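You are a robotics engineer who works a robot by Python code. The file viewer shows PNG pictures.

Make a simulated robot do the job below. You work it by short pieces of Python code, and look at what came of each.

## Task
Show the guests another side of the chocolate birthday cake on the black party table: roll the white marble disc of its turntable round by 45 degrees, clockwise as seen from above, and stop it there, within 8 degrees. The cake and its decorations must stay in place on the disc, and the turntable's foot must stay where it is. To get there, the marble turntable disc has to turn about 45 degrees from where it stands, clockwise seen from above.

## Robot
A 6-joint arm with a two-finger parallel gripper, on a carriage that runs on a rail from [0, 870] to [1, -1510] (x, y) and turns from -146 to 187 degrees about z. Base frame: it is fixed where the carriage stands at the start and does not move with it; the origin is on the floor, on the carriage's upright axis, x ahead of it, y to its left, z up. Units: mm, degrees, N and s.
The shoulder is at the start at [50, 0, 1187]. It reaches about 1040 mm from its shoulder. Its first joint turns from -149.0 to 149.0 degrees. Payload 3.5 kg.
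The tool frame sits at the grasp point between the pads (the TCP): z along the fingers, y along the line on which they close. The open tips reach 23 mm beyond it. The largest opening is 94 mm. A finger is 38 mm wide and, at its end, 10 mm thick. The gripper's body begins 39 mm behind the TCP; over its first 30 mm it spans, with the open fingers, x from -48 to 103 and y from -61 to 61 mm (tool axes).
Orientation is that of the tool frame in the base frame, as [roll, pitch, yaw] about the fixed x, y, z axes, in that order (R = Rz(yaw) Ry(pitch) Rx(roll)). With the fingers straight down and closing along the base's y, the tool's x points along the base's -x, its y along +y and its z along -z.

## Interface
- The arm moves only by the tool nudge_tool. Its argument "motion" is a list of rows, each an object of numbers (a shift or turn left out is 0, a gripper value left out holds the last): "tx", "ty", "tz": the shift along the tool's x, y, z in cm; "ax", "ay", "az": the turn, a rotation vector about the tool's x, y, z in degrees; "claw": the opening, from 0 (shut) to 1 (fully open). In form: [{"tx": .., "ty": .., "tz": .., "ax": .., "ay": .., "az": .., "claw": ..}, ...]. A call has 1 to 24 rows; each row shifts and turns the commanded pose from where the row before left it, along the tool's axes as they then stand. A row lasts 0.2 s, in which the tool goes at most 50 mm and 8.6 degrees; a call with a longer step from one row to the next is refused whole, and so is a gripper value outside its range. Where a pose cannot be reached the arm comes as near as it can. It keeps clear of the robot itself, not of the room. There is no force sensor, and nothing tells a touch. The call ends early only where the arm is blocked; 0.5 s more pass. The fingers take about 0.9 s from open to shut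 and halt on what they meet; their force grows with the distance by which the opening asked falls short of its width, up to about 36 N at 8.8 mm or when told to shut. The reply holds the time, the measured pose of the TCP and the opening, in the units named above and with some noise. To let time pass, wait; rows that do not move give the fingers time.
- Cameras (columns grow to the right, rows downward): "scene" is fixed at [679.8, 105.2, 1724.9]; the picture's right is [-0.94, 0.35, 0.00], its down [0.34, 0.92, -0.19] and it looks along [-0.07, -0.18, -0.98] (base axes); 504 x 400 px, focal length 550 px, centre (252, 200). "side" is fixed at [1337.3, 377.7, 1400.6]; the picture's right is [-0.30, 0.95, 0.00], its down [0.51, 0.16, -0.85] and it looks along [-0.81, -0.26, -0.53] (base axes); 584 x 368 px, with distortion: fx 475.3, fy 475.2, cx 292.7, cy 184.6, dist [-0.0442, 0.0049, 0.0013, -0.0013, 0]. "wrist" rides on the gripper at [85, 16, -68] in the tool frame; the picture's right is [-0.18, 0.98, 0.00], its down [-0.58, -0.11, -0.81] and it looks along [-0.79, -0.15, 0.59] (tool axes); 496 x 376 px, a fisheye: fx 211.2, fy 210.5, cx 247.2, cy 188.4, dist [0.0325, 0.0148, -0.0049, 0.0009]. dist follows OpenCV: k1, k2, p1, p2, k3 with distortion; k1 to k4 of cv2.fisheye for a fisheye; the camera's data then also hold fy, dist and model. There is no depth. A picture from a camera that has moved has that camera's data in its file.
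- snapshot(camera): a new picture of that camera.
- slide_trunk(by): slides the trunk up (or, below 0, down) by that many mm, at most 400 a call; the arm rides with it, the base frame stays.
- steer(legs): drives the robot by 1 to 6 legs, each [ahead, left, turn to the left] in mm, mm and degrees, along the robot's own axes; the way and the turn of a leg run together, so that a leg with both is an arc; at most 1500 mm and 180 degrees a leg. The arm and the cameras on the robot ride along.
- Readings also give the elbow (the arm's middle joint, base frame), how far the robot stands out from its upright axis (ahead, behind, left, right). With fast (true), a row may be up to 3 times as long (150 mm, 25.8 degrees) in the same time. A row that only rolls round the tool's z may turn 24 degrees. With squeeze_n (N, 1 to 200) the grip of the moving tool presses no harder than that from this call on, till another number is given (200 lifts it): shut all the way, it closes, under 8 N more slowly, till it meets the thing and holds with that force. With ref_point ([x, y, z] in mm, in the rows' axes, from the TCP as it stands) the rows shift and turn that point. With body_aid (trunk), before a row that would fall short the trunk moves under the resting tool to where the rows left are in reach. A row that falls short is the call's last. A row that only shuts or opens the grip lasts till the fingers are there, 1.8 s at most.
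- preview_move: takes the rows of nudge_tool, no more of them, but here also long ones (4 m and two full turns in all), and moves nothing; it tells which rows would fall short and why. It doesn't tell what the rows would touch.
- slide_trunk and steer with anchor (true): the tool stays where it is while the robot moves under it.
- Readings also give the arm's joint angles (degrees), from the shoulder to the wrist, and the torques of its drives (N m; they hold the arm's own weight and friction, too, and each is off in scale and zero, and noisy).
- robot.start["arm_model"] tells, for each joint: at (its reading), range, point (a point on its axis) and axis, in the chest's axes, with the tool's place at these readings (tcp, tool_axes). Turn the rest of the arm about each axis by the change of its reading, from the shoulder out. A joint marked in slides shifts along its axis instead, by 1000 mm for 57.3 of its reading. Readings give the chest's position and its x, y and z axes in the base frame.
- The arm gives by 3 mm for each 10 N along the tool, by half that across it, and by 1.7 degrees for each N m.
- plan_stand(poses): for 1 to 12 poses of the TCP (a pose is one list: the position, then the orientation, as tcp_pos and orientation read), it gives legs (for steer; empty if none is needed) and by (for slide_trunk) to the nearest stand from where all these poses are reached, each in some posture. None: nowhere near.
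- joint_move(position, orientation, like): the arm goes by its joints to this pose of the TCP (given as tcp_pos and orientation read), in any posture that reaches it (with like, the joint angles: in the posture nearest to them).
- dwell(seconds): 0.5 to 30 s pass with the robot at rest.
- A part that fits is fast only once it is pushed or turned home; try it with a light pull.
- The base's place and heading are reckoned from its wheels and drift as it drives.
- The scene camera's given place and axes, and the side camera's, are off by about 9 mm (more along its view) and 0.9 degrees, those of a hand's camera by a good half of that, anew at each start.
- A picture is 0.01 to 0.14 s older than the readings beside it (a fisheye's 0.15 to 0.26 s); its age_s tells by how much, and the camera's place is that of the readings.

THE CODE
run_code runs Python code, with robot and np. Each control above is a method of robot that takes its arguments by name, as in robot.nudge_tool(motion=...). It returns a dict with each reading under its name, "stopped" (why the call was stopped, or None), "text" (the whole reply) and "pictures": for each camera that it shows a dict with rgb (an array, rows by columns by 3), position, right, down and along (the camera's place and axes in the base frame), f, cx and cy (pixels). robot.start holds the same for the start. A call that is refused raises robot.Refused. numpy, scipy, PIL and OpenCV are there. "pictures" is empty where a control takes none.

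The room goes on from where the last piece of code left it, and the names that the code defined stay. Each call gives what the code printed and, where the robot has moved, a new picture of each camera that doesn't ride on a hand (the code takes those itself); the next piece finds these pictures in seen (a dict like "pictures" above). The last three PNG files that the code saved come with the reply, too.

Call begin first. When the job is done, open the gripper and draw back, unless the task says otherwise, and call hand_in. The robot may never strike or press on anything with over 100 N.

Request:
begin()

```text
The code runs in /workdir/runs/start0.
t: 0.0
tcp_pos: [635.1, 402.0, 1016.8]
orientation: [-179.9, 0.0, 179.9]
width: 94.0
joint angles: [-34.6, 0.0, 7.6, 10.2, 0.0, -90.0, 34.6]
joint torques: [0.14, 0.01, 0.36, -0.25, 0.05, -0.01, 0.0]
elbow: [552.9, 347.4, 1185.5]
trunk travel left (down, up): [-712.0, 258.0]
robot x, y, heading: [-0.9, -2.4, -0.1]
stands out: [686.0, 287.0, 1080.0, 1720.0]
chest position: [0.5, 1.0, 1187.0]
chest axes: [[1.0, 0.0, 0.0], [0.0, 1.0, 0.0], [0.0, 0.0, 1.0]]
at 0 s; pictures: scene, side
```

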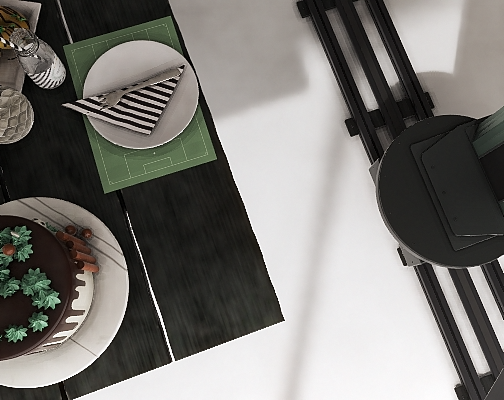

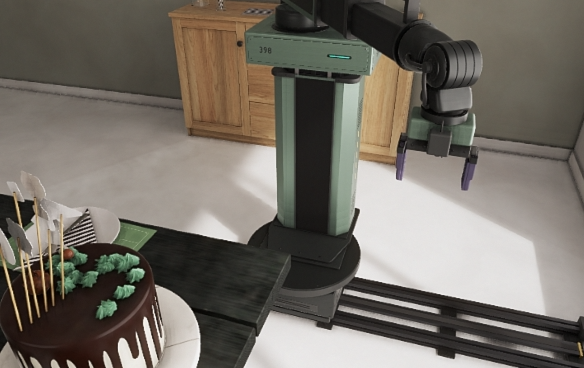

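```python
import numpy as np, cv2, json
from PIL import Image
print({k:v for k,v in robot.start.items() if k not in('pictures',)})
for c in ['scene','side','wrist']:
    r=robot.snapshot(camera=c)
    p=r['pictures'][c]
    print(c,{k:v for k,v in p.items() if k!='rgb'})
    im=Image.fromarray(p['rgb']); im=im.resize((im.width*2,im.height*2),Image.LANCZOS); im.save(f'{c}0.png')
    globals()[c+'0']=p
```

```text
{'stopped': None, 'text': 't: 0.0\ntcp_pos: [635.1, 402.0, 1016.8]\norientation: [-179.9, 0.0, 179.9]\nwidth: 94.0\njoint angles: [-34.6, 0.0, 7.6, 10.2, 0.0, -90.0, 34.6]\njoint torques: [0.14, 0.01, 0.36, -0.25, 0.05, -0.01, 0.0]\nelbow: [552.9, 347.4, 1185.5]\ntrunk travel left (down, up): [-712.0, 258.0]\nrobot x, y, heading: [-0.9, -2.4, -0.1]\nstands out: [686.0, 287.0, 1080.0, 1720.0]\nchest position: [0.5, 1.0, 1187.0]\nchest axes: [[1.0, 0.0, 0.0], [0.0, 1.0, 0.0], [0.0, 0.0, 1.0]]', 't': 0.0, 'tcp_pos': [635.1, 402.0, 1016.8], 'orientation': [-179.9, 0.0, 179.9], 'width': 94.0, 'joint angles': [-34.6, 0.0, 7.6, 10.2, 0.0, -90.0, 34.6], 'joint torques': [0.14, 0.01, 0.36, -0.25, 0.05, -0.01, 0.0], 'elbow': [552.9, 347.4, 1185.5], 'trunk travel left (down, up)': [-712.0, 258.0], 'robot x, y, heading': [-0.9, -2.4, -0.1], 'stands out': [686.0, 287.0, 1080.0, 1720.0], 'chest position': [0.5, 1.0, 1187.0], 'chest axes': [[1.0, 0.0, 0.0], [0.0, 1.0, 0.0], [0.0, 0.0, 1.0]], 'arm_model': {'at': [-34.56, 0.0, 7.58, 10.18, 0.0, -90.0, 34.56], 'range': [[-147.0, 147.0], [0.0, 0.0], [0.0, 14.0], [0.0, 14.0], [-164.0, 164.0], [-115.0, 115.0], [-172.0, 172.0]], 'point': [[50.0, 0.0, -110.0], [50.0, 0.0, 0.0], [389.5, 233.8, 0.0], [552.3, 346.0, 0.0], [552.3, 346.0, 0.0], [634.7, 402.7, 0.0], [634.7, 402.7, -65.0]], 'axis': [[0.0, 0.0, -1.0], [0.0, 0.0, 0.0], [0.8236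, 0.5672, 0.0], [0.8236, 0.5672, 0.0], [0.8236, 0.5672, 0.0], [0.5672, -0.8236, 0.0001], [0.0, -0.0001, -1.0]], 'slides': [False, False, True, True, False, False, False], 'tcp': [634.7, 402.7, -172.0], 'tool_axes': [[-1.0, 0.0, 0.0], [0.0001, 1.0, -0.0001], [0.0, -0.0001, -1.0]]}}
scene {'position': array([ 679.8,  105.2, 1724.9]), 'right': array([-0.9386,  0.3451,  0.    ]), 'down': array([ 0.3389,  0.9216, -0.1894]), 'along': array([-0.0653, -0.1777, -0.9819]), 'f': 549.5, 'cx': 252.0, 'cy': 200.0, 'age_s': 0.101}
side {'position': array([1337.3,  377.7, 1400.6]), 'right': array([-0.3031,  0.953 ,  0.    ]), 'down': array([ 0.5071,  0.1613, -0.8467]), 'along': array([-0.8068, -0.2566, -0.5321]), 'f': 475.3, 'cx': 292.7, 'cy': 184.6, 'fy': 475.2, 'dist': array([-0.0442,  0.0049,  0.0013, -0.0013,  0.    ]), 'model': 'radial', 'age_s': 0.095}
wrist {'position': array([ 549.2,  419.2, 1083.4]), 'right': array([ 0.1847,  0.9828, -0.0012]), 'down': array([ 0.5829, -0.1086,  0.8053]), 'along': array([ 0.7913, -0.1494, -0.5929]), 'f': 211.2, 'cx': 247.2, 'cy': 188.4, 'fy': 210.5, 'dist': array([ 0.0325,  0.0148, -0.0049,  0.0009]), 'model': 'fisheye', 'age_s': 0.212}
at 0 s; pictures: scene0.png, side0.png, wrist0.png
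```

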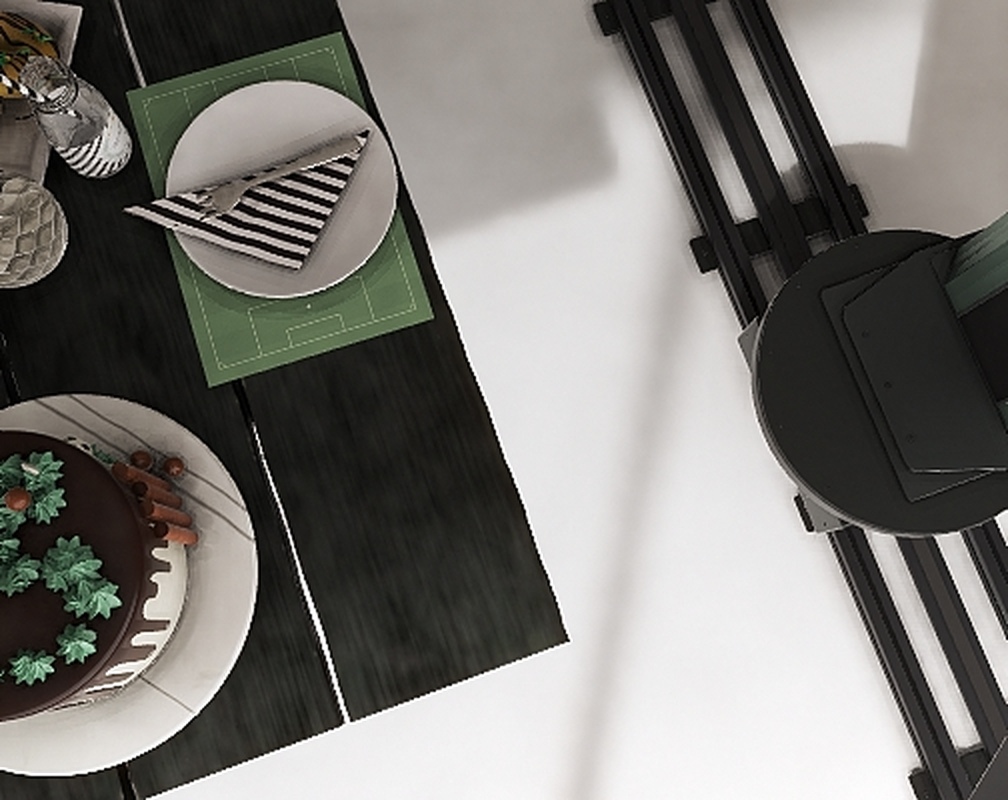

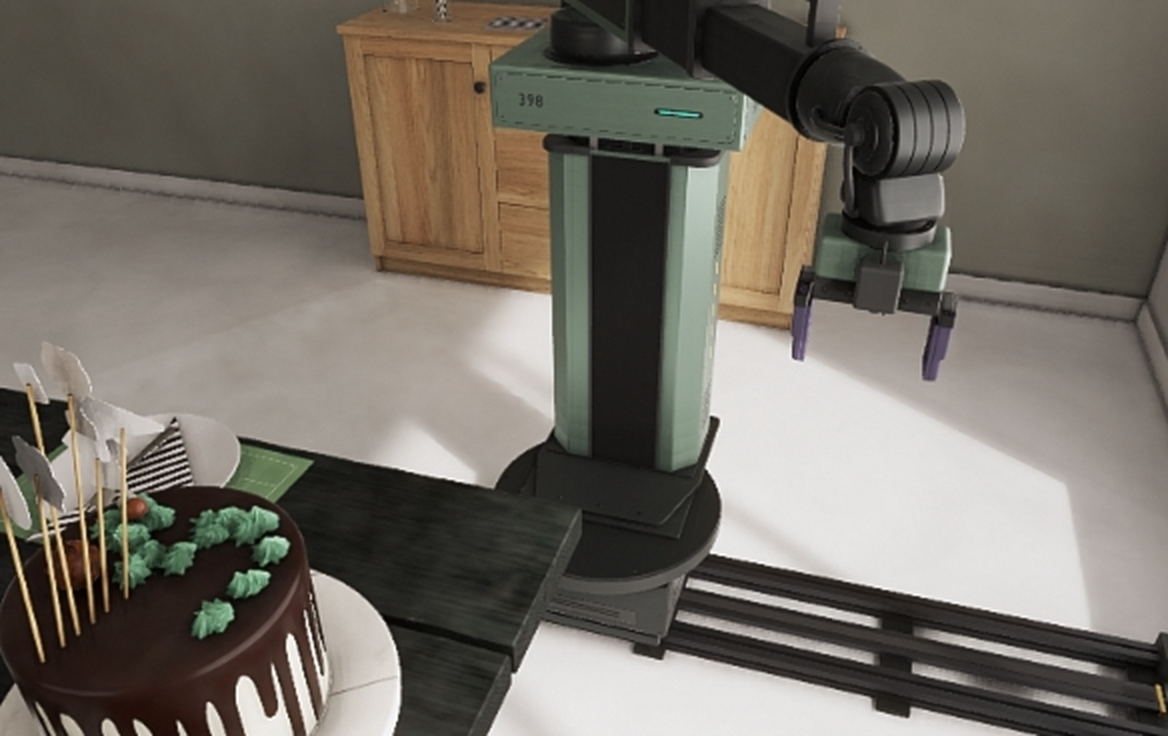

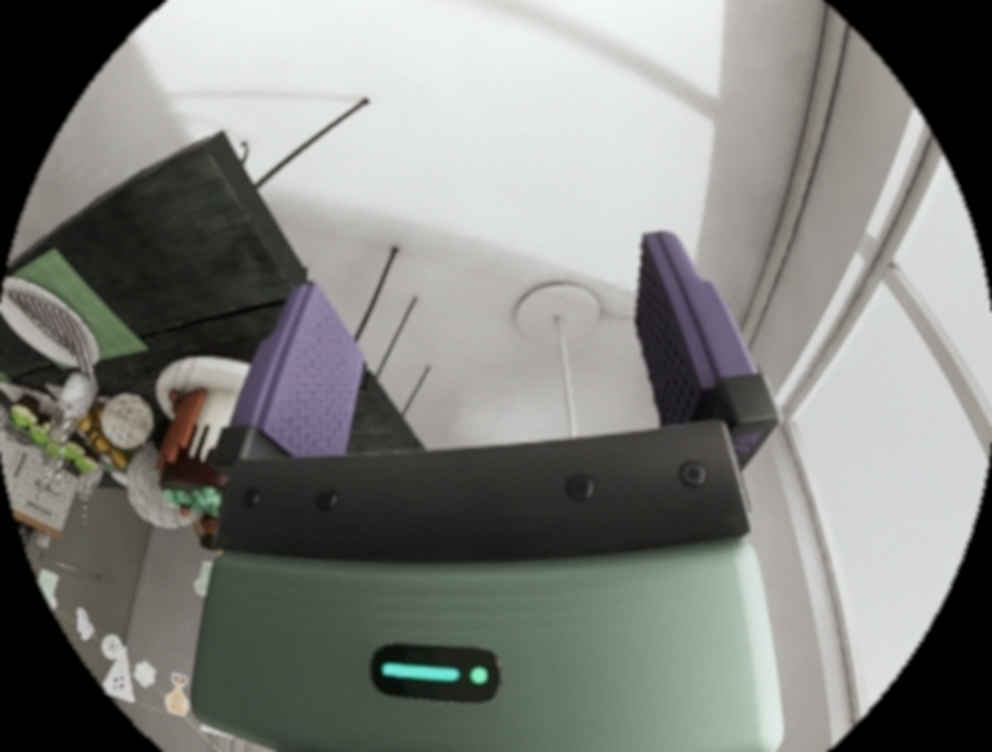

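```python
from scipy.spatial.transform import Rotation as Rot
from scipy.optimize import least_squares
def ray(p,u,v):
    K=np.array([[p['f'],0,p['cx']],[0,p.get('fy',p['f']),p['cy']],[0,0,1.]])
    pt=np.array([[[u,v]]],float)
    m=p.get('model')
    if m=='fisheye':
        xd=(u-p['cx'])/p['f']; yd=(v-p['cy'])/p['fy']; td=np.hypot(xd,yd); k=p['dist']; t=td
        for _ in range(20):
            t=td/(1+k[0]*t**2+k[1]*t**4+k[2]*t**6+k[3]*t**8)
        s=np.sin(t)/max(td,1e-9)
        c=np.array([xd*s,yd*s,np.cos(t)])
    elif m=='radial':
        x,y=cv2.undistortPoints(pt,K,np.array(p['dist']))[0,0]; c=np.array([x,y,1])
    else:
        c=np.array([(u-p['cx'])/p['f'],(v-p['cy'])/p['f'],1])
    d=c[0]*np.array(p['right'])+c[1]*np.array(p['down'])+c[2]*np.array(p['along'])
    return np.array(p['position'],float),d/np.linalg.norm(d)
def proj(p,P):
    P=np.atleast_2d(np.array(P,float))-p['position']
    c=np.stack([P@p['right'],P@p['down'],P@p['along']],1)
    m=p.get('model')
    if m=='fisheye':
        r=np.hypot(c[:,0],c[:,1]); t=np.arctan2(r,c[:,2]); k=p['dist']
        td=t*(1+k[0]*t**2+k[1]*t**4+k[2]*t**6+k[3]*t**8)
        x=c[:,0]/r*td; y=c[:,1]/r*td
    else:
        x=c[:,0]/c[:,2]; y=c[:,1]/c[:,2]
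        if m=='radial':
            k1,k2,p1,p2,k3=p['dist']; r2=x*x+y*y; f=1+k1*r2+k2*r2**2+k3*r2**3
            x,y=x*f+2*p1*x*y+p2*(r2+2*x*x), y*f+p1*(r2+2*y*y)+2*p2*x*y
    return np.stack([x*p['f']+p['cx'],y*p.get('fy',p['f'])+p['cy']],1)
def tri(rays):
    A=np.zeros((3,3));b=np.zeros(3)
    for o,d in rays:
        M=np.eye(3)-np.outer(d,d);A+=M;b+=M@o
    X=np.linalg.solve(A,b)
    return X,[float(np.linalg.norm(np.cross(X-o,d))) for o,d in rays]
def atz(p,u,v,z):
    o,d=ray(p,u,v); return o+d*(z-o[2])/d[2]
np.set_printoptions(precision=1,suppress=True)
print('corner',tri([ray(scene0,284,320.5),ray(side0,290,255),ray(wrist0,111,66)]))
print('plank gap',tri([ray(scene0,173,360),ray(side0,257,326)]))
print('mat corner',tri([ray(scene0,216.5,159.5),ray(side0,156.5,230.5),ray(wrist0,27,124.5)]))
print('vein end',tri([ray(scene0,97,356),ray(side0,198,338.5)]))
print('rosette',tri([ray(scene0,16,333),ray(side0,106,308)]))
print('rosette',tri([ray(scene0,38,321),ray(side0,124,291)]))
def crop(p,box,s,name):
    im=Image.fromarray(p['rgb']).crop(box); im=im.resize((im.width*s,im.height*s),Image.BICUBIC); im.save(name)
crop(scene0,(0,180,200,400),5,'a.png')
crop(side0,(0,160,300,368),4,'b.png')
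```

```text
corner (array([618.8, 149.1, 739.1]), [17.023325518834145, 13.183760233186717, 16.466701986689767])
plank gap (array([832.4, 148. , 771.8]), [5.552369705646426, 5.552369705646432])
mat corner (array([ 635.1, -163.9,  751.8]), [14.852100501610611, 4.377714060578262, 12.102538080413696])
vein end (array([931.8,  97.4, 835.4]), [4.1370572703559, 4.1370572703559585])
rosette (array([1000.9,   23.8,  944.7]), [3.8483005530639645, 3.848300553063926])
rosette (array([966.4,  21.9, 942. ]), [0.17178400651422016, 0.1717840065141272])
at 0 s; pictures: a.png, b.png
```

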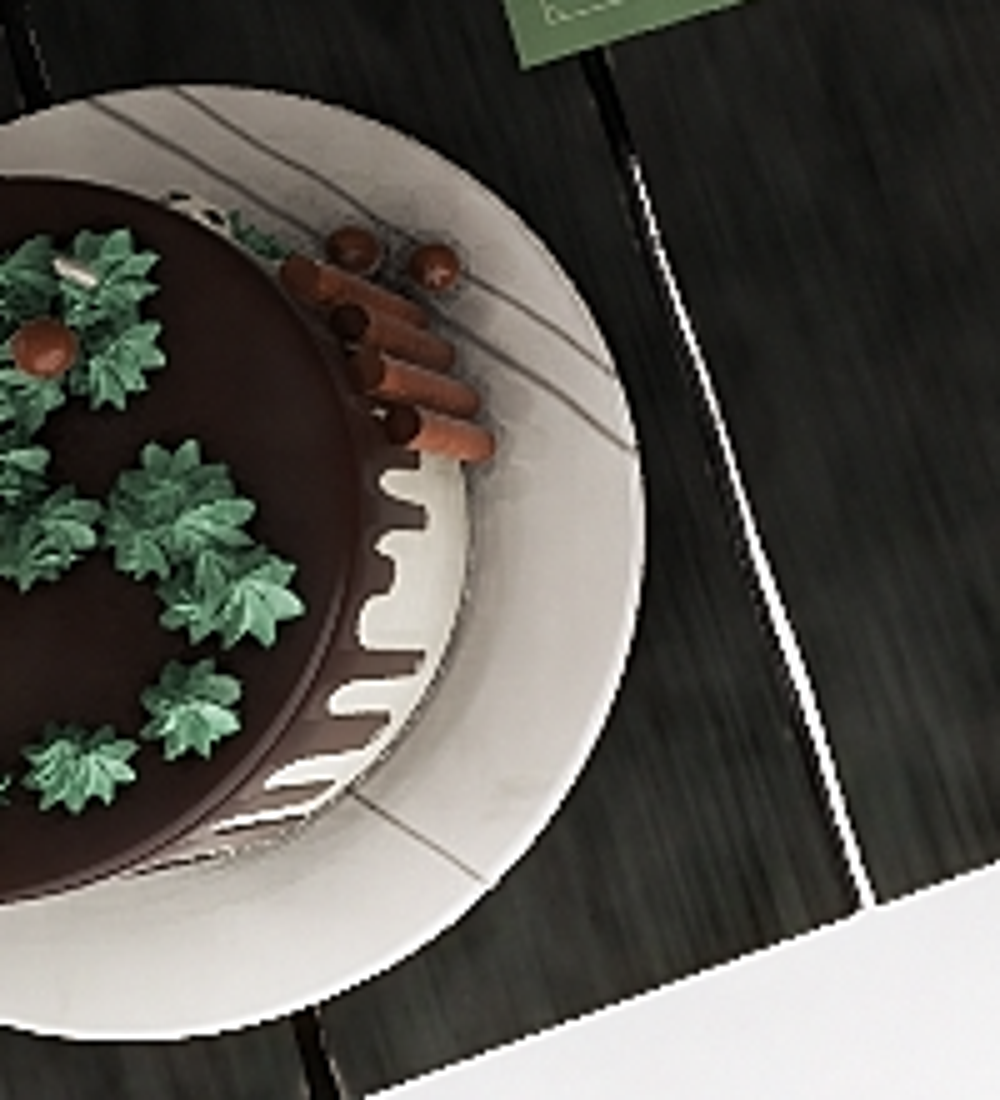

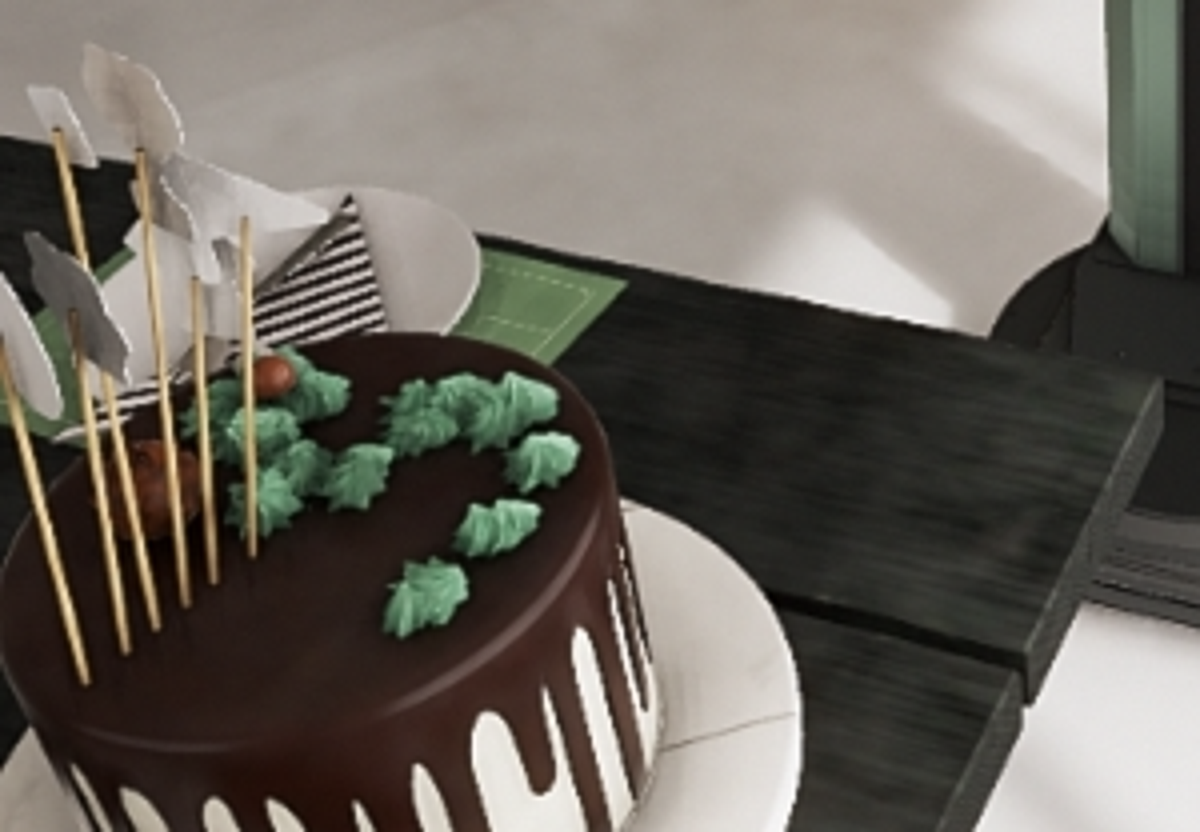

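```python
from scipy.ndimage import map_coordinates
def fitcirc(P):
    A=np.c_[2*P[:,0],2*P[:,1],np.ones(len(P))]; s=np.linalg.lstsq(A,(P[:,:2]**2).sum(1),rcond=None)[0]
    r=np.sqrt(s[2]+s[0]**2+s[1]**2); return s[:2],r,np.std(np.linalg.norm(P[:,:2]-s[:2],axis=1)-r)
def rim_scene(p):
    g=p['rgb'].astype(float).mean(2); pts=[]
    for a in np.radians(np.arange(-105,106,3)):
        rr=np.arange(86,104,0.1); u=33+rr*np.cos(a); v=292+rr*np.sin(a)
        s=map_coordinates(g,[v,u],order=1); d=np.gradient(s); i=np.argmin(np.convolve(d,np.ones(9),'same'))
        pts.append((u[i],v[i]))
    return np.array(pts)
rim0=rim_scene(scene0)
sidepts=[(157,286),(170,291.5),(185,302.5),(196,322),(200,343),(199,360)]
for z in [800,815,830,845]:
    P=np.array([atz(scene0,u,v,z) for u,v in rim0]); c,r,e=fitcirc(P)
    Q=np.array([atz(side0,u,v,z) for u,v in sidepts])
    print(z,c,r,e,np.linalg.norm(Q[:,:2]-c,axis=1)-r)
def RR(o): return Rot.from_euler('xyz',o,degrees=True).as_matrix()
def EE(R): return Rot.from_matrix(R).as_euler('xyz',degrees=True)
def Rtool(th,sgn=1,tilt=0):
    # fingers point toward centre from azimuth th; tool y = sgn*up
    t=np.radians(th); k=np.radians(tilt)
    z=np.array([-np.cos(t)*np.cos(k),-np.sin(t)*np.cos(k),-np.sin(k)])
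    y=sgn*np.array([-np.cos(t)*np.sin(k),-np.sin(t)*np.sin(k),np.cos(k)])
    return np.c_[np.cross(y,z),y,z]
for sgn in (1,-1):
    print(sgn,Rtool(135,sgn))
    poses=[]
    for th in (155,130,110):
        poses.append([990+145*np.cos(np.radians(th)),-30+145*np.sin(np.radians(th)),825]+list(EE(Rtool(th,sgn))))
    try: print(robot.plan_stand(poses=[[float(x) for x in q] for q in poses])['text'])
    except Exception as e: print(e)
```

```text
800 [1010.8  -45.9] 156.69516268203418 0.5913268506691544 [31.6 30.  26.7 18.3 12.2  8.7]
815 [1005.4  -43.4] 154.15388531127095 0.5817367298344329 [16.4 16.5 16.  11.9  9.9  9.6]
830 [1000.  -41.] 151.61260794050244 0.5721466089997315 [ 1.8  3.8  6.5  7.   9.3 11.9]
845 [994.7 -38.5] 149.07133056974305 0.5625564881650345 [-12.1  -7.9  -1.7   3.7  10.3  15.8]
1 [[ 0.7  0.   0.7]
 [ 0.7 -0.  -0.7]
 [ 0.   1.  -0. ]]
legs: None
by: None
-1 [[-0.7 -0.   0.7]
 [-0.7  0.  -0.7]
 [ 0.  -1.  -0. ]]
legs: None
by: None
at 0 s; pictures: scene, side
```

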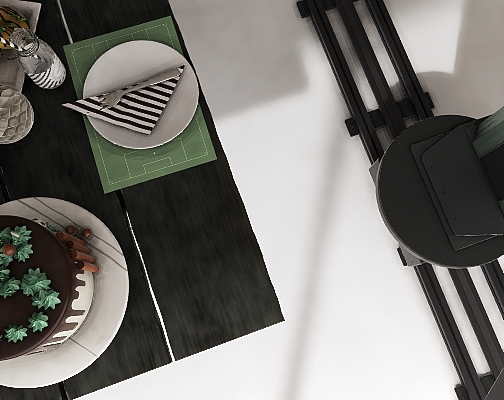

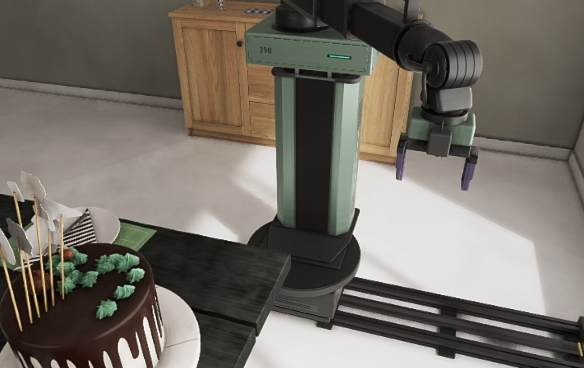

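```python
print('stand base',atz(wrist0,280,157,0))
r=robot.steer(legs=[[0,200,0]]); print(r['text'])
state=r
def cur():
    return np.array(state['tcp_pos'],float),RR(state['orientation'])
def rows_between(p0,R0,p1,R1,step=30,astep=6,claw=None):
    rv=Rot.from_matrix(R0.T@R1).as_rotvec()
    n=int(max(1,np.ceil(np.linalg.norm(p1-p0)/step),np.ceil(np.degrees(np.linalg.norm(rv))/astep)))
    rows=[];R=R0
    for i in range(n):
        d=R.T@((p1-p0)/n)/10; a=np.degrees(rv/n)
        row=dict(tx=float(d[0]),ty=float(d[1]),tz=float(d[2]),ax=float(a[0]),ay=float(a[1]),az=float(a[2]))
        if claw is not None: row['claw']=claw
        rows.append(row); R=R@Rot.from_rotvec(rv/n).as_matrix()
    return rows
p0,R0=cur()
for sgn in (1,-1):
    rows=rows_between(p0,R0,np.array([760.,330,1017]),Rtool(125,sgn),step=40,astep=8)
    print(sgn,len(rows),robot.preview_move(motion=rows)['text'])
```

```text
stand base [1658.8  452.3    0. ]
t: 1.8
tcp_pos: [637.5, 602.2, 1015.5]
orientation: [180.0, -0.1, 179.8]
width: 94.0
joint angles: [-34.6, 0.0, 7.6, 10.2, 0.0, -90.0, 34.6]
joint torques: [0.22, 0.03, 0.14, -0.06, 0.06, 0.03, 0.0]
elbow: [553.8, 544.8, 1188.5]
trunk travel left (down, up): [-712.0, 258.0]
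robot x, y, heading: [-3.1, 202.6, -0.2]
stands out: [686.0, 287.0, 879.0, 1922.0]
chest position: [0.6, 201.8, 1186.4]
chest axes: [[1.0, -0.0035, 0.0], [0.0035, 1.0, -0.0001], [0.0, 0.0001, 1.0]]
1 20 would fall short: row 2, 3, 4, 5, 6, 7, 8, 9, 10, 11, 12, 13, 14, 15, 16, 17, 18, 19, 20 (row 2: the arm can't take that pose from this posture; short by 8.0 mm and 4.0 degrees; no clear posture reaches the last pose from here; with body_aid the robot looks for a place from which the rows are in reach)
-1 12 would fall short: row 2, 3, 4, 5, 6, 7, 8, 9, 10, 11, 12 (row 2: the arm can't take that pose from this posture; short by 22.0 mm and 7.0 degrees; no clear posture reaches the last pose from here; with body_aid the robot looks for a place from which the rows are in reach)
at 2 s; pictures: scene, side
```

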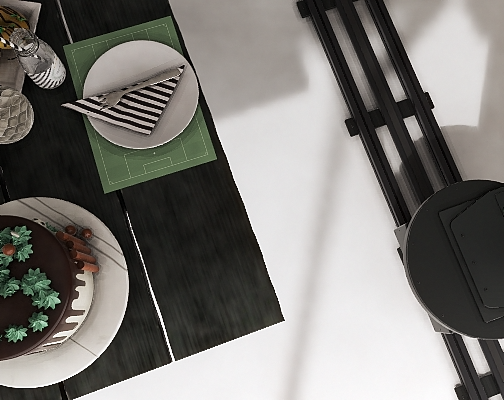

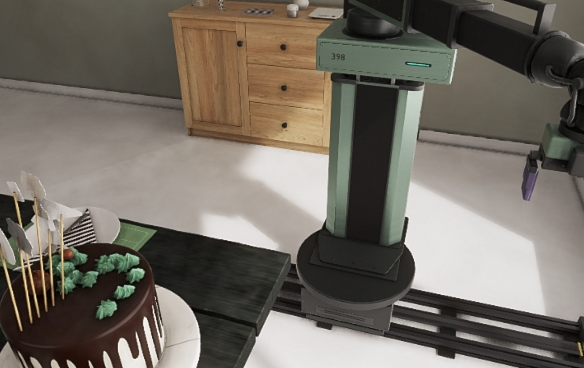

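```python
AM=robot.start['arm_model']
def fk(q,st=None):
    st=st or state
    T=np.eye(4)
    for i in range(7):
        ax=np.array(AM['axis'][i],float); pt=np.array(AM['point'][i],float); d=q[i]-AM['at'][i]
        if np.linalg.norm(ax)<.5: continue
        ax/=np.linalg.norm(ax); M=np.eye(4)
        if AM['slides'][i]: M[:3,3]=ax*d*1000/57.3
        else:
            Rm=Rot.from_rotvec(ax*np.radians(d)).as_matrix(); M[:3,:3]=Rm; M[:3,3]=pt-Rm@pt
        T=T@M
    p=T[:3,:3]@np.array(AM['tcp'])+T[:3,3]; R=T[:3,:3]@np.array(AM['tool_axes']).T
    A=np.array(st['chest axes']).T
    return A@p+np.array(st['chest position']),Rot.from_matrix(A@R).as_matrix()
q=np.array(state['joint angles']); print(fk(q),cur())
for q5 in (90,-90):
  for q7 in (0,90,-90):
    p,R=fk([-10,0,9,9,q5,-60,q7]); print(q5,q7,p,R.T.round(2).tolist())
```

```text
(array([ 637. ,  603.1, 1014.4]), array([[-1.,  0., -0.],
       [ 0.,  1., -0.],
       [-0., -0., -1.]])) (array([ 637.5,  602.2, 1015.5]), array([[-1.,  0., -0.],
       [ 0.,  1.,  0.],
       [ 0.,  0., -1.]]))
90 0 [ 813.7  484.6 1186.3] [[-0.94, 0.35, -0.0], [-0.0, 0.0, 1.0], [0.35, 0.94, -0.0]]
90 90 [ 813.7  484.6 1186.3] [[-0.0, 0.0, 1.0], [0.94, -0.35, 0.0], [0.35, 0.94, -0.0]]
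90 -90 [ 813.7  484.6 1186.3] [[0.0, -0.0, -1.0], [-0.94, 0.35, -0.0], [0.35, 0.94, -0.0]]
-90 0 [ 864.4  191.  1186.4] [[-0.77, -0.64, 0.0], [-0.0, -0.0, -1.0], [0.64, -0.77, 0.0]]
-90 90 [ 864.4  191.  1186.4] [[-0.0, -0.0, -1.0], [0.77, 0.64, -0.0], [0.64, -0.77, 0.0]]
-90 -90 [ 864.4  191.  1186.4] [[0.0, 0.0, 1.0], [-0.77, -0.64, 0.0], [0.64, -0.77, 0.0]]
at 2 s; pictures: none, as the robot has not moved
```

```python
def rows_from_poses(poses,claw=None):
    rows=[]
    for (pa,Ra),(pb,Rb) in zip(poses[:-1],poses[1:]):
        d=Ra.T@(pb-pa)/10; a=np.degrees(Rot.from_matrix(Ra.T@Rb).as_rotvec())
        row=dict(tx=float(d[0]),ty=float(d[1]),tz=float(d[2]),ax=float(a[0]),ay=float(a[1]),az=float(a[2]))
        if claw is not None: row['claw']=claw
        rows.append(row)
    return rows
q0=np.array(state['joint angles']); q1=np.array([-14,0,7.6,10.2,-90,-66,0.])
poses=[fk(q0+(q1-q0)*s) for s in np.linspace(0,1,21)]
print(poses[-1])
rows=rows_from_poses(poses)
pv=robot.preview_move(motion=rows); print(pv['text'])
if 'fall short: row' not in pv['text']:
    state=robot.nudge_tool(motion=rows); print(state['text'])
```

```text
(array([ 846.2,  235.2, 1186.4]), array([[-0.8, -0. ,  0.6],
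       [-0.6, -0. , -0.8],
       [ 0. , -1. ,  0. ]]))
every row is in reach
t: 6.3
tcp_pos: [846.1, 232.7, 1187.7]
orientation: [-89.7, 0.0, -142.2]
width: 94.0
joint angles: [-13.8, 0.0, 7.7, 10.0, -90.3, -65.9, 0.2]
joint torques: [0.32, 0.03, -0.01, -0.06, -0.91, 0.0, 0.01]
elbow: [642.6, 348.7, 1186.4]
joints allow a turn about the tool's z of: [170.0, -170.0]
trunk travel left (down, up): [-712.0, 258.0]
robot x, y, heading: [1.9, 204.2, -0.5]
stands out: [874.0, 287.0, 878.0, 1923.0]
chest position: [-0.1, 201.5, 1186.6]
chest axes: [[1.0, -0.0035, 0.0001], [0.0035, 1.0, 0.0001], [-0.0001, -0.0001, 1.0]]
at 6 s; pictures: scene, side
```

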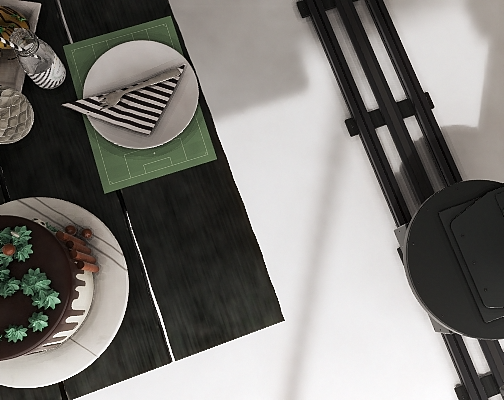

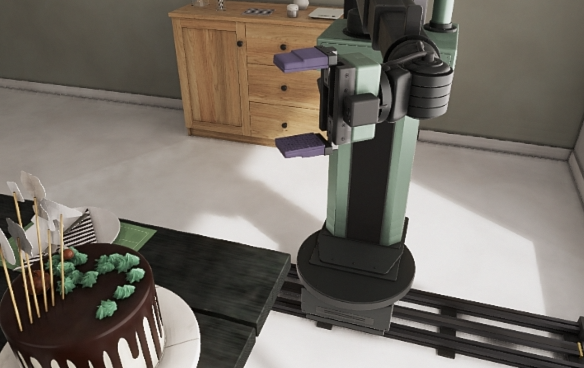

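```python
W={}
def wshot(name,s=2,rot=True):
    r=robot.snapshot(camera='wrist'); p=r['pictures']['wrist']; W[name]=p
    im=Image.fromarray(p['rgb']); im=im.resize((im.width*s,im.height*s),Image.LANCZOS)
    im.save(f'w_{name}.png'); return p
wshot('h1187')
state=robot.slide_trunk(by=-190); print(state['tcp_pos'],state['stopped'])
robot.dwell(seconds=0.5)
wshot('h1000')
state=robot.slide_trunk(by=-110); print(state['text'])
robot.dwell(seconds=0.5)
wshot('h890')
```

```text
[846.6, 232.7, 999.1] None
t: 11.2
tcp_pos: [845.8, 233.9, 888.8]
orientation: [-90.0, 0.1, -142.3]
width: 94.0
joint angles: [-13.9, 0.0, 7.7, 10.0, -90.0, -66.0, 0.1]
joint torques: [0.14, 0.02, 0.04, 0.03, -0.81, 0.01, -0.05]
elbow: [647.1, 345.8, 886.4]
trunk travel left (down, up): [-412.0, 558.0]
robot x, y, heading: [1.9, 204.2, -0.5]
stands out: [875.0, 287.0, 878.0, 1923.0]
chest position: [0.4, 202.1, 889.4]
chest axes: [[1.0, -0.0035, 0.0], [0.0035, 1.0, 0.0], [0.0, 0.0, 1.0]]
at 12 s; pictures: scene, side, w_h1187.png, w_h1000.png, w_h890.png
```

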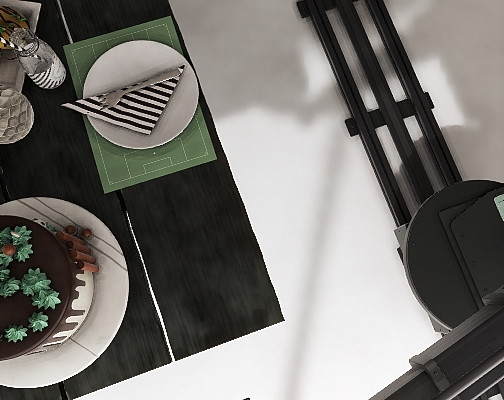

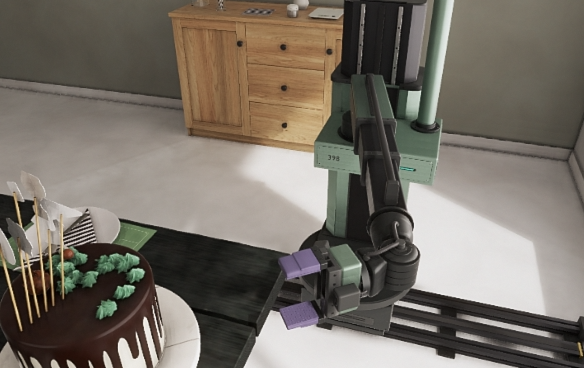

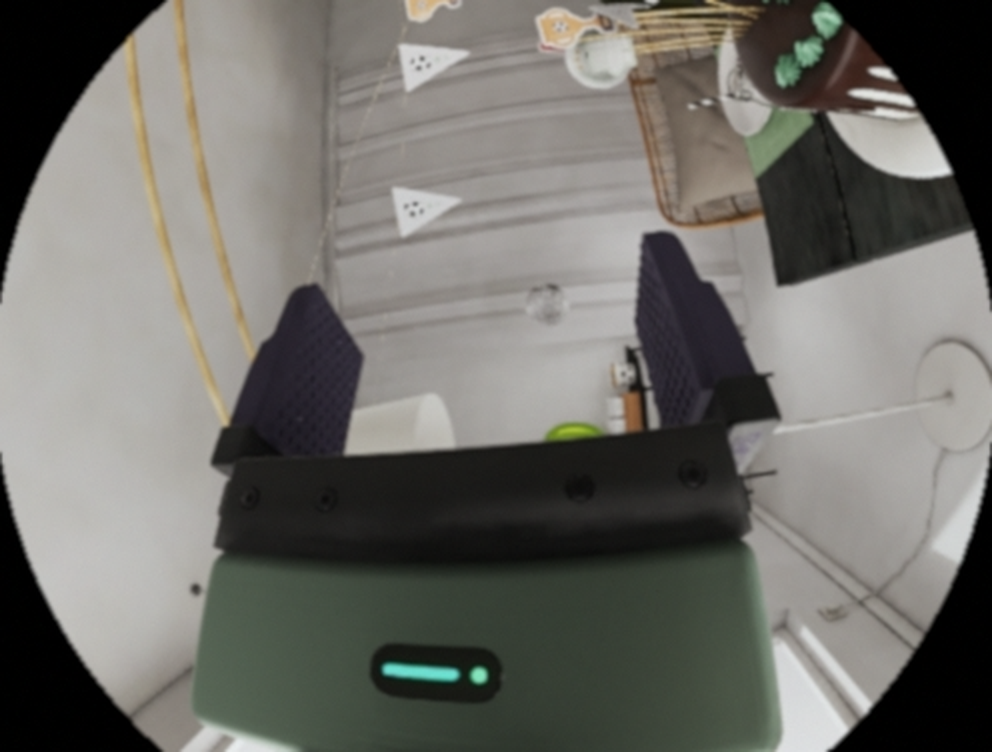

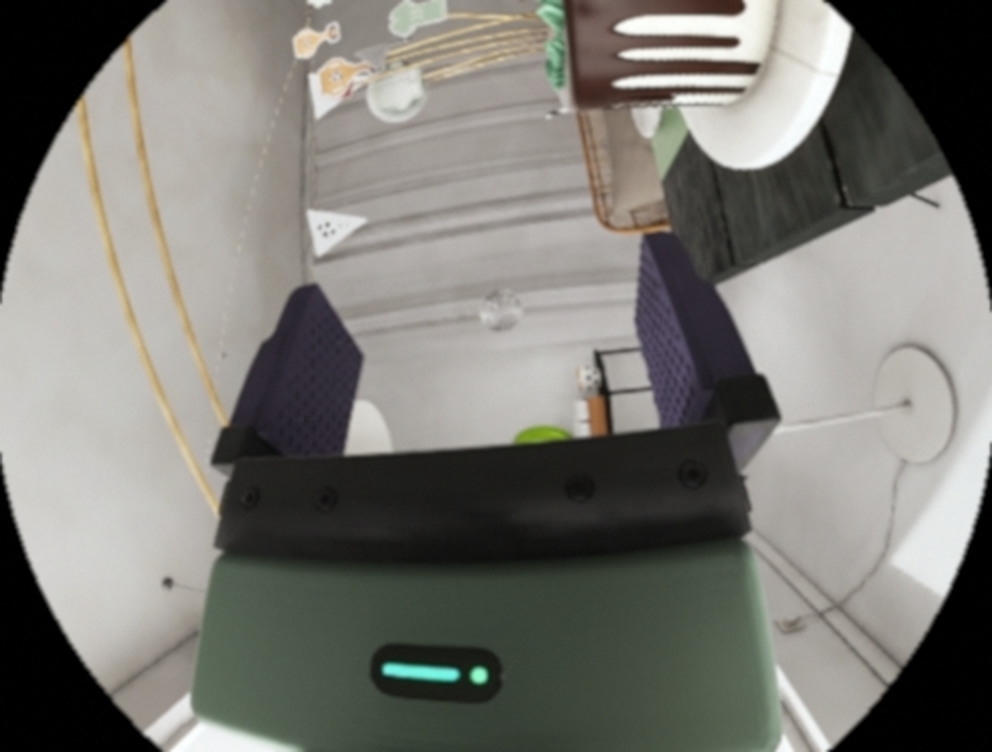

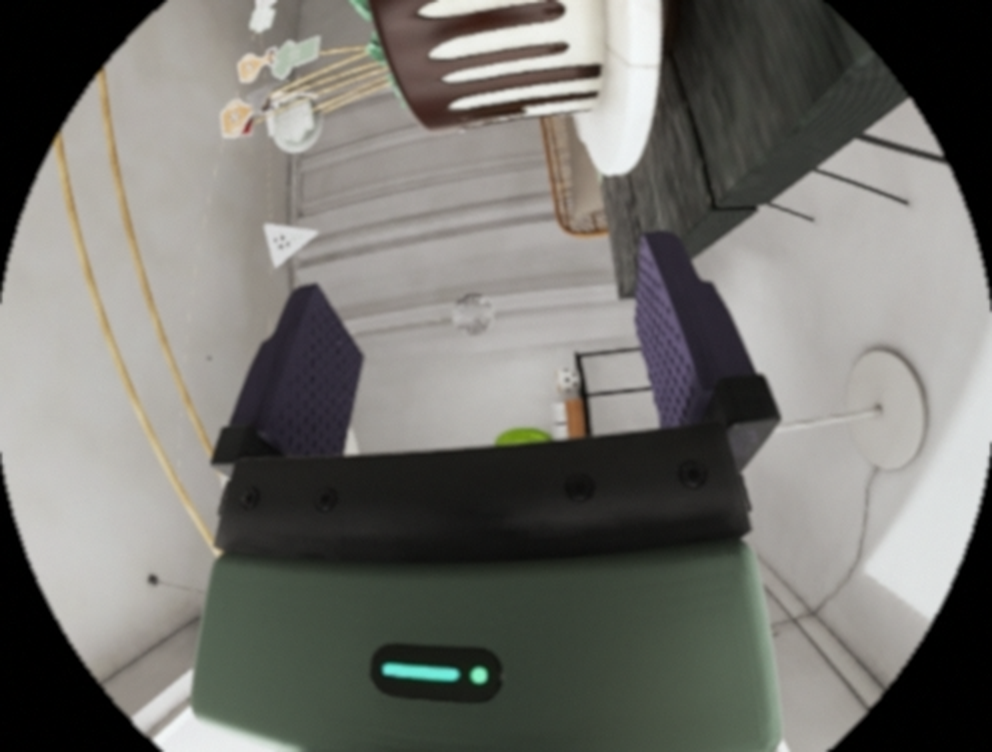

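```python
def qmove(q1,n=8):
    global state
    q0=np.array(state['joint angles']); q1=np.array(q1,float)
    poses=[fk(q0+(q1-q0)*s) for s in np.linspace(0,1,n+1)]
    rows=rows_from_poses(poses)
    pv=robot.preview_move(motion=rows)
    if 'every row is in reach' in pv['text']:
        state=robot.nudge_tool(motion=rows); print(state['tcp_pos'],state['orientation'],state['joint angles'],state['stopped'])
    else: print(pv['text'])
print(fk([-14.5,0,13,13,-90,-95,0]))
qmove([-14.5,0,13,13,-90,-95,0],10)
robot.dwell(seconds=0.5)
wshot('b890')
state=robot.slide_trunk(by=-70); print(state['tcp_pos'],state['stopped'])
robot.dwell(seconds=0.5)
p=wshot('b820')
def upright(p,az,el=0,fov=70,size=(1100,800),name='u.png'):
    a=np.radians(az);e=np.radians(el)
    al=np.array([np.cos(a)*np.cos(e),np.sin(a)*np.cos(e),np.sin(e)]); rt=np.array([np.sin(a),-np.cos(a),0]); dn=np.cross(al,rt)
    f=size[0]/2/np.tan(np.radians(fov/2))
    U,V=np.meshgrid(np.arange(size[0]),np.arange(size[1]))
    D=al+((U-size[0]/2)/f)[...,None]*rt+((V-size[1]/2)/f)[...,None]*dn
    uv=proj(p,D.reshape(-1,3)*100+p['position']).reshape(size[1],size[0],2).astype(np.float32)
    im=cv2.remap(p['rgb'],uv[...,0],uv[...,1],cv2.INTER_CUBIC)
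    if name: Image.fromarray(im).save(name)
    return dict(rgb=im,position=np.array(p['position']),right=rt,down=dn,along=al,f=f,cx=size[0]/2,cy=size[1]/2)
U1=upright(p,-55,0,70); print(p['position'])
```

```text
(array([905.5, 243. , 889.4]), array([[-1. , -0. ,  0.2],
       [-0.2, -0. , -1. ],
       [ 0. , -1. ,  0. ]]))
[907.5, 242.2, 887.4] [-89.8, 0.0, -170.3] [-14.4, 0.0, 12.4, 13.6, -90.2, -94.5, 0.0] None
[907.9, 243.3, 818.0] None
[811.1 295.4 801.9]
at 17 s; pictures: scene, side, w_b890.png, w_b820.png, u.png
```

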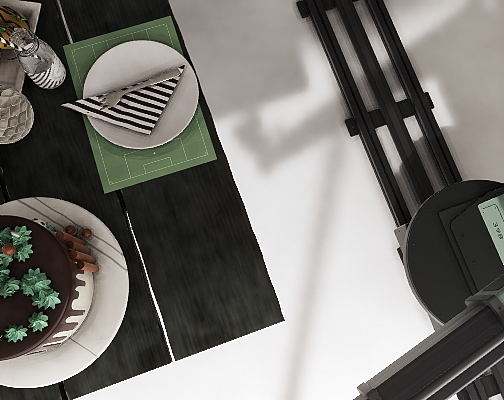

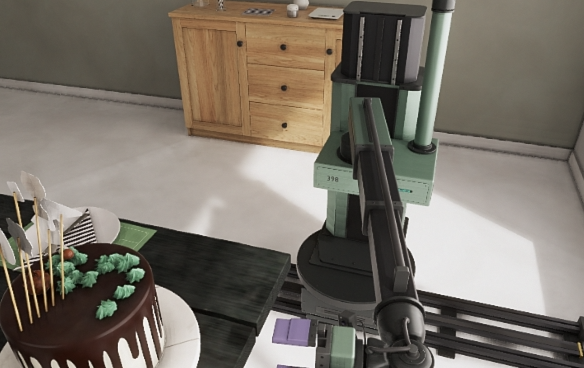

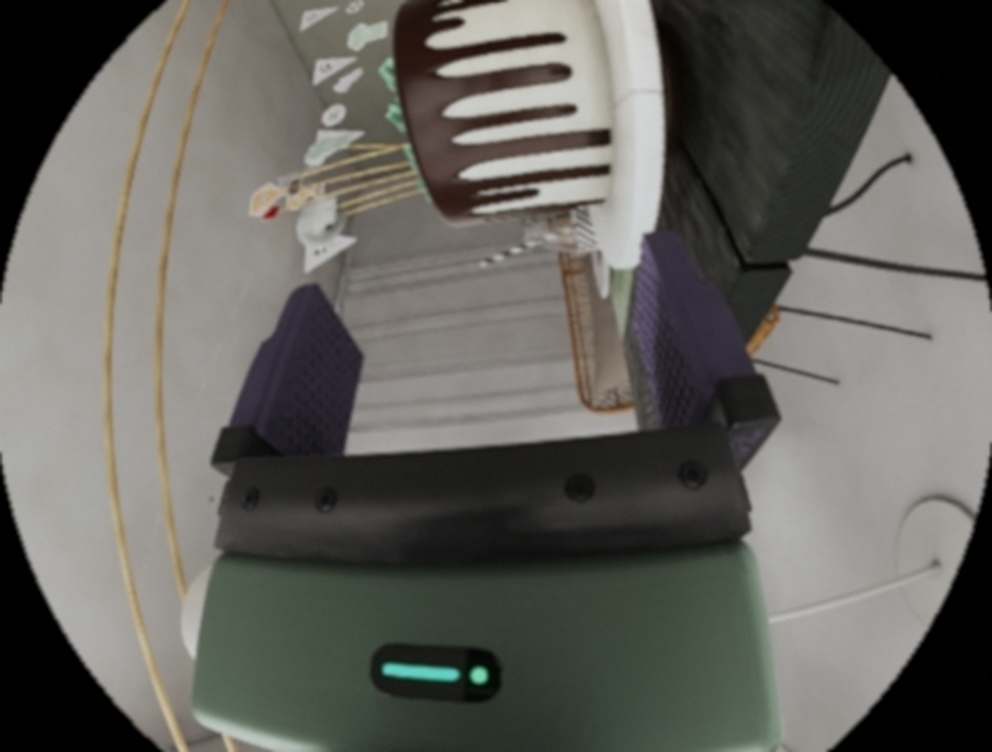

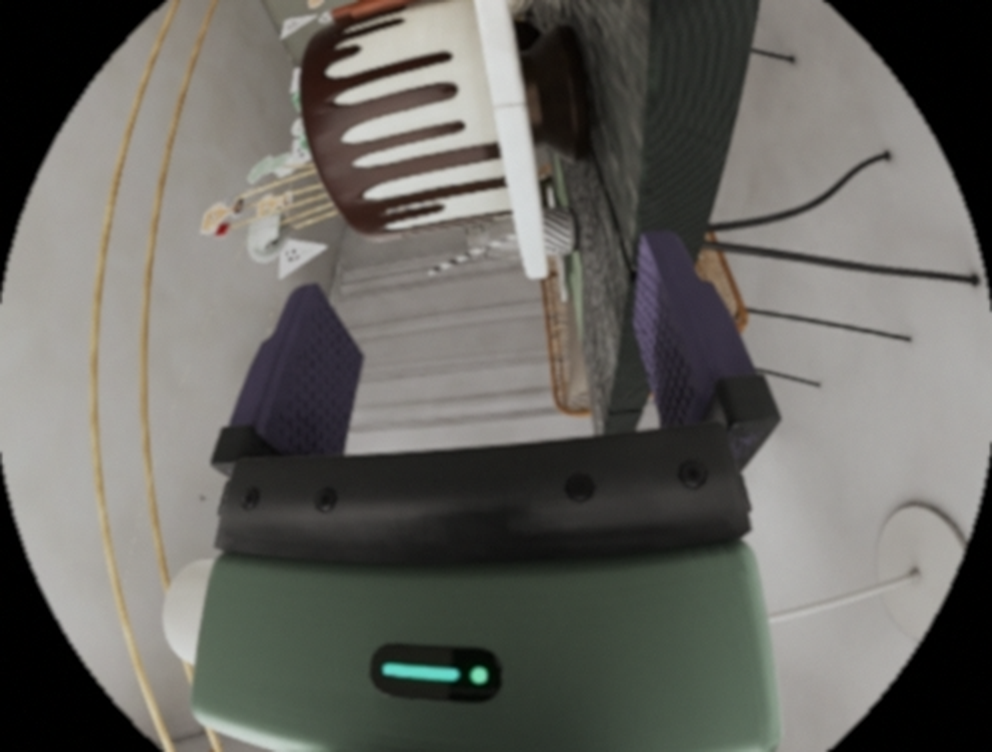

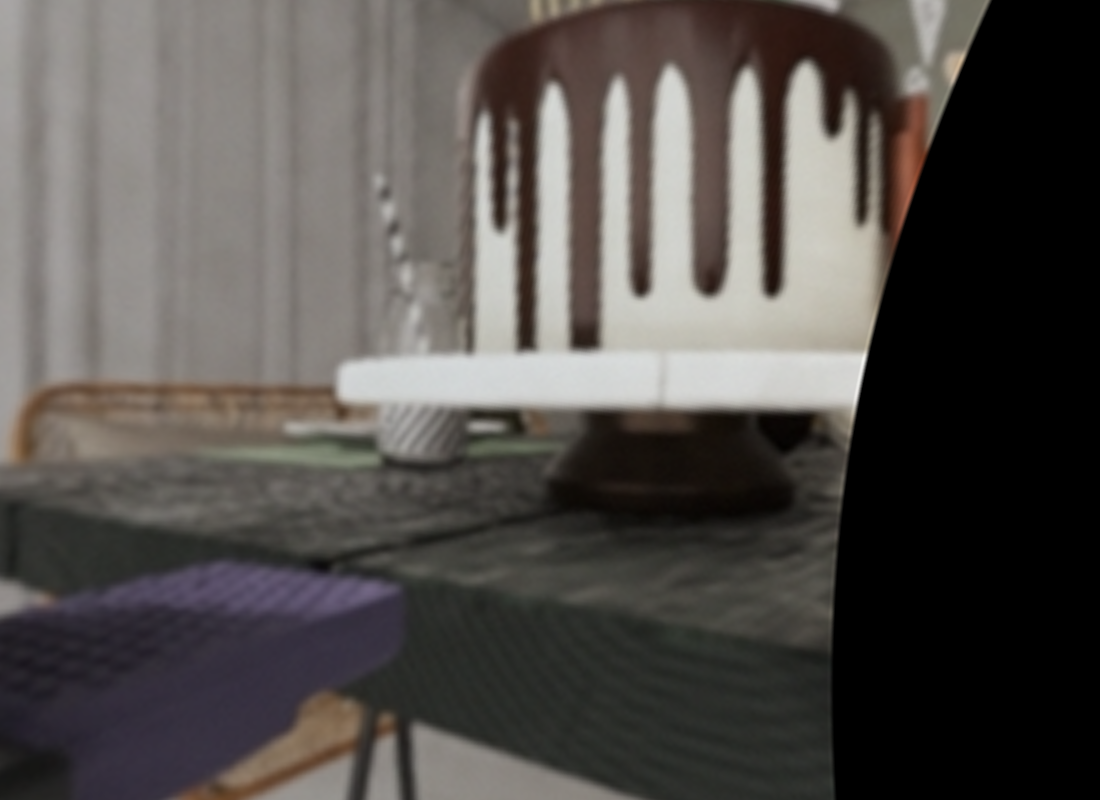

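```python
C=np.array([1000.,-41.])
def gpose(th,r,z,tilt=20,C_=None):
    c=C if C_ is None else C_
    return np.array([c[0]+r*np.cos(np.radians(th)),c[1]+r*np.sin(np.radians(th)),z]),Rtool(th,-1,tilt)
def meas(n=4):
    global state
    P=[];Rs=[]
    for i in range(n):
        state=robot.dwell(seconds=0.5); P.append(state['tcp_pos']); Rs.append(RR(state['orientation']))
    return np.mean(P,0),Rot.from_matrix(Rs).mean().as_matrix()
def path(p0,R0,p1,R1,step=20,astep=4):
    w0=p0-172*R0[:,2]; w1=p1-172*R1[:,2]
    rv=Rot.from_matrix(R0.T@R1).as_rotvec()
    n=int(max(1,np.ceil(np.linalg.norm(p1-p0)/step),np.ceil(np.degrees(np.linalg.norm(rv))/astep)))
    out=[]
    for s in np.linspace(0,1,n+1):
        R=R0@Rot.from_rotvec(rv*s).as_matrix(); out.append((w0+(w1-w0)*s+172*R[:,2],R))
    return out
def go(p1,R1,claw=None,step=20,astep=4,n=2):
    global state
    p0,R0=meas(n)
    rows=rows_from_poses(path(p0,R0,np.array(p1,float),R1,step,astep),claw)
    pv=robot.preview_move(motion=rows)
    if 'every row is in reach' in pv['text']:
        state=robot.nudge_tool(motion=rows); print(state['tcp_pos'],state['orientation'],state['joint angles'],state['width'],state['stopped'])
        return True
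    print(pv['text']); return False
state=robot.slide_trunk(by=110); print(state['tcp_pos'])
zt=state['chest position'][2]-172*np.sin(np.radians(20)); print(zt)
if go(*gpose(112,240,zt)):
    robot.dwell(seconds=0.5); wshot('t112')
    if go(*gpose(135,235,zt)):
        robot.dwell(seconds=0.5); wshot('t135')
        if go(*gpose(155,225,zt)):
            robot.dwell(seconds=0.5); wshot('t155')
```

```text
[907.8, 242.5, 927.0]
866.172535347985
[909.6, 181.9, 867.2] [-110.4, -0.3, -158.1] [-9.4, 0.0, 11.1, 12.3, -69.0, -78.1, -4.7] 94.0 None
would fall short: row 4 (row 4: the arm can't take that pose from this posture; short by 8.0 mm and 2.0 degrees; no clear posture reaches the last pose from here; with body_aid the robot looks for a place from which the rows are in reach)
at 23 s; pictures: scene, side, w_t112.png
```

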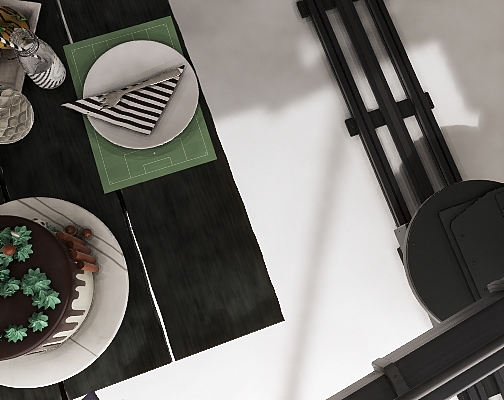

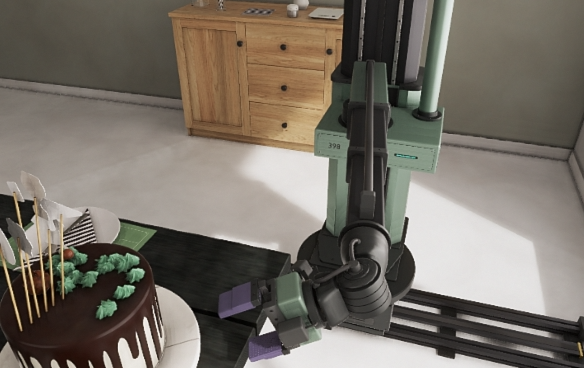

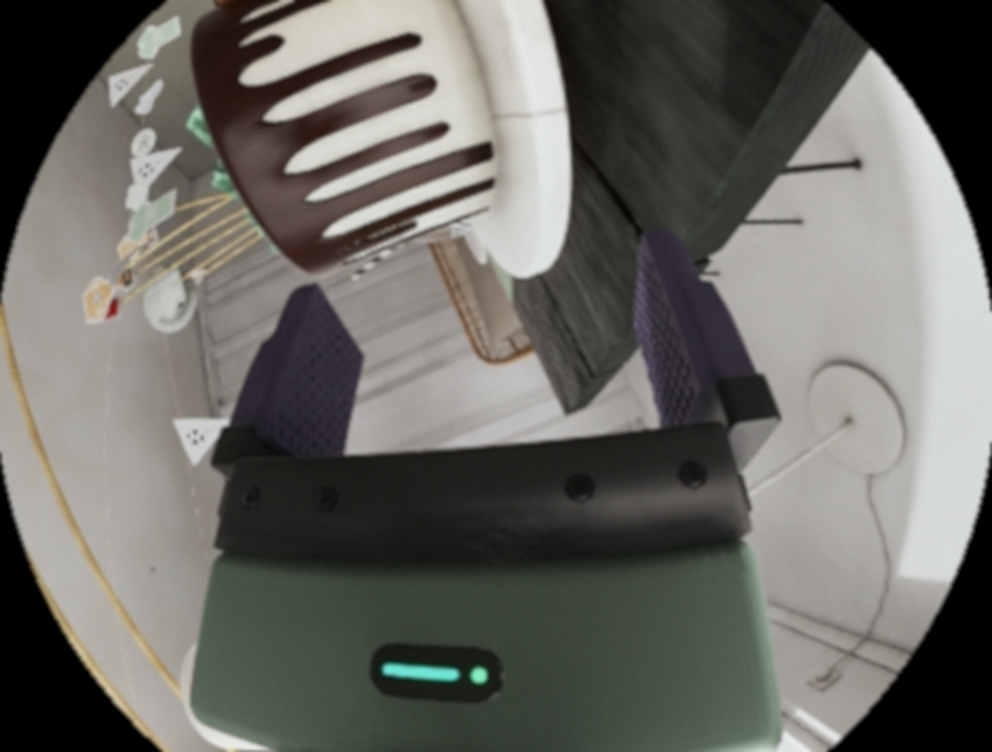

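```python
p0,R0=meas(3); print(p0,EE(R0),state['chest position'],state['joint angles'])
for zz in (zt,p0[2],zt-3,zt+3):
  for astep in (4,2):
    rows=rows_from_poses(path(p0,R0,*gpose(135,235,zz),20,astep))
    print(round(zz,1),len(rows),robot.preview_move(motion=rows)['text'])
```

```text
[909.6 182.  867.2] [-110.4   -0.3 -158.1] [0.7, 201.3, 927.2] [-9.4, 0.0, 11.1, 12.3, -69.0, -78.1, -4.7]
866.2 6 would fall short: row 4 (row 4: the arm can't take that pose from this posture; short by 16.0 mm and 4.0 degrees; no clear posture reaches the last pose from here; with body_aid the robot looks for a place from which the rows are in reach)
866.2 12 would fall short: row 7 (row 7: the arm can't take that pose from this posture; short by 8.0 mm and 2.0 degrees; no clear posture reaches the last pose from here; with body_aid the robot looks for a place from which the rows are in reach)
867.2 6 would fall short: row 5 (row 5: the arm can't take that pose from this posture; short by 8.0 mm and 2.0 degrees; no clear posture reaches the last pose from here; with body_aid the robot looks for a place from which the rows are in reach)
867.2 12 every row is in reach
863.2 6 would fall short: row 2, 5 (row 2: the arm can't take that pose from this posture; short by 8.0 mm and 2.0 degrees; no clear posture reaches the last pose from here; with body_aid the robot looks for a place from which the rows are in reach)
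863.2 12 would fall short: row 4, 11 (row 4: the arm can't take that pose from this posture; short by 8.0 mm and 2.0 degrees; no clear posture reaches the last pose from here; with body_aid the robot looks for a place from which the rows are in reach)
869.2 6 every row is in reach
869.2 12 every row is in reach
at 25 s; pictures: scene, side
```

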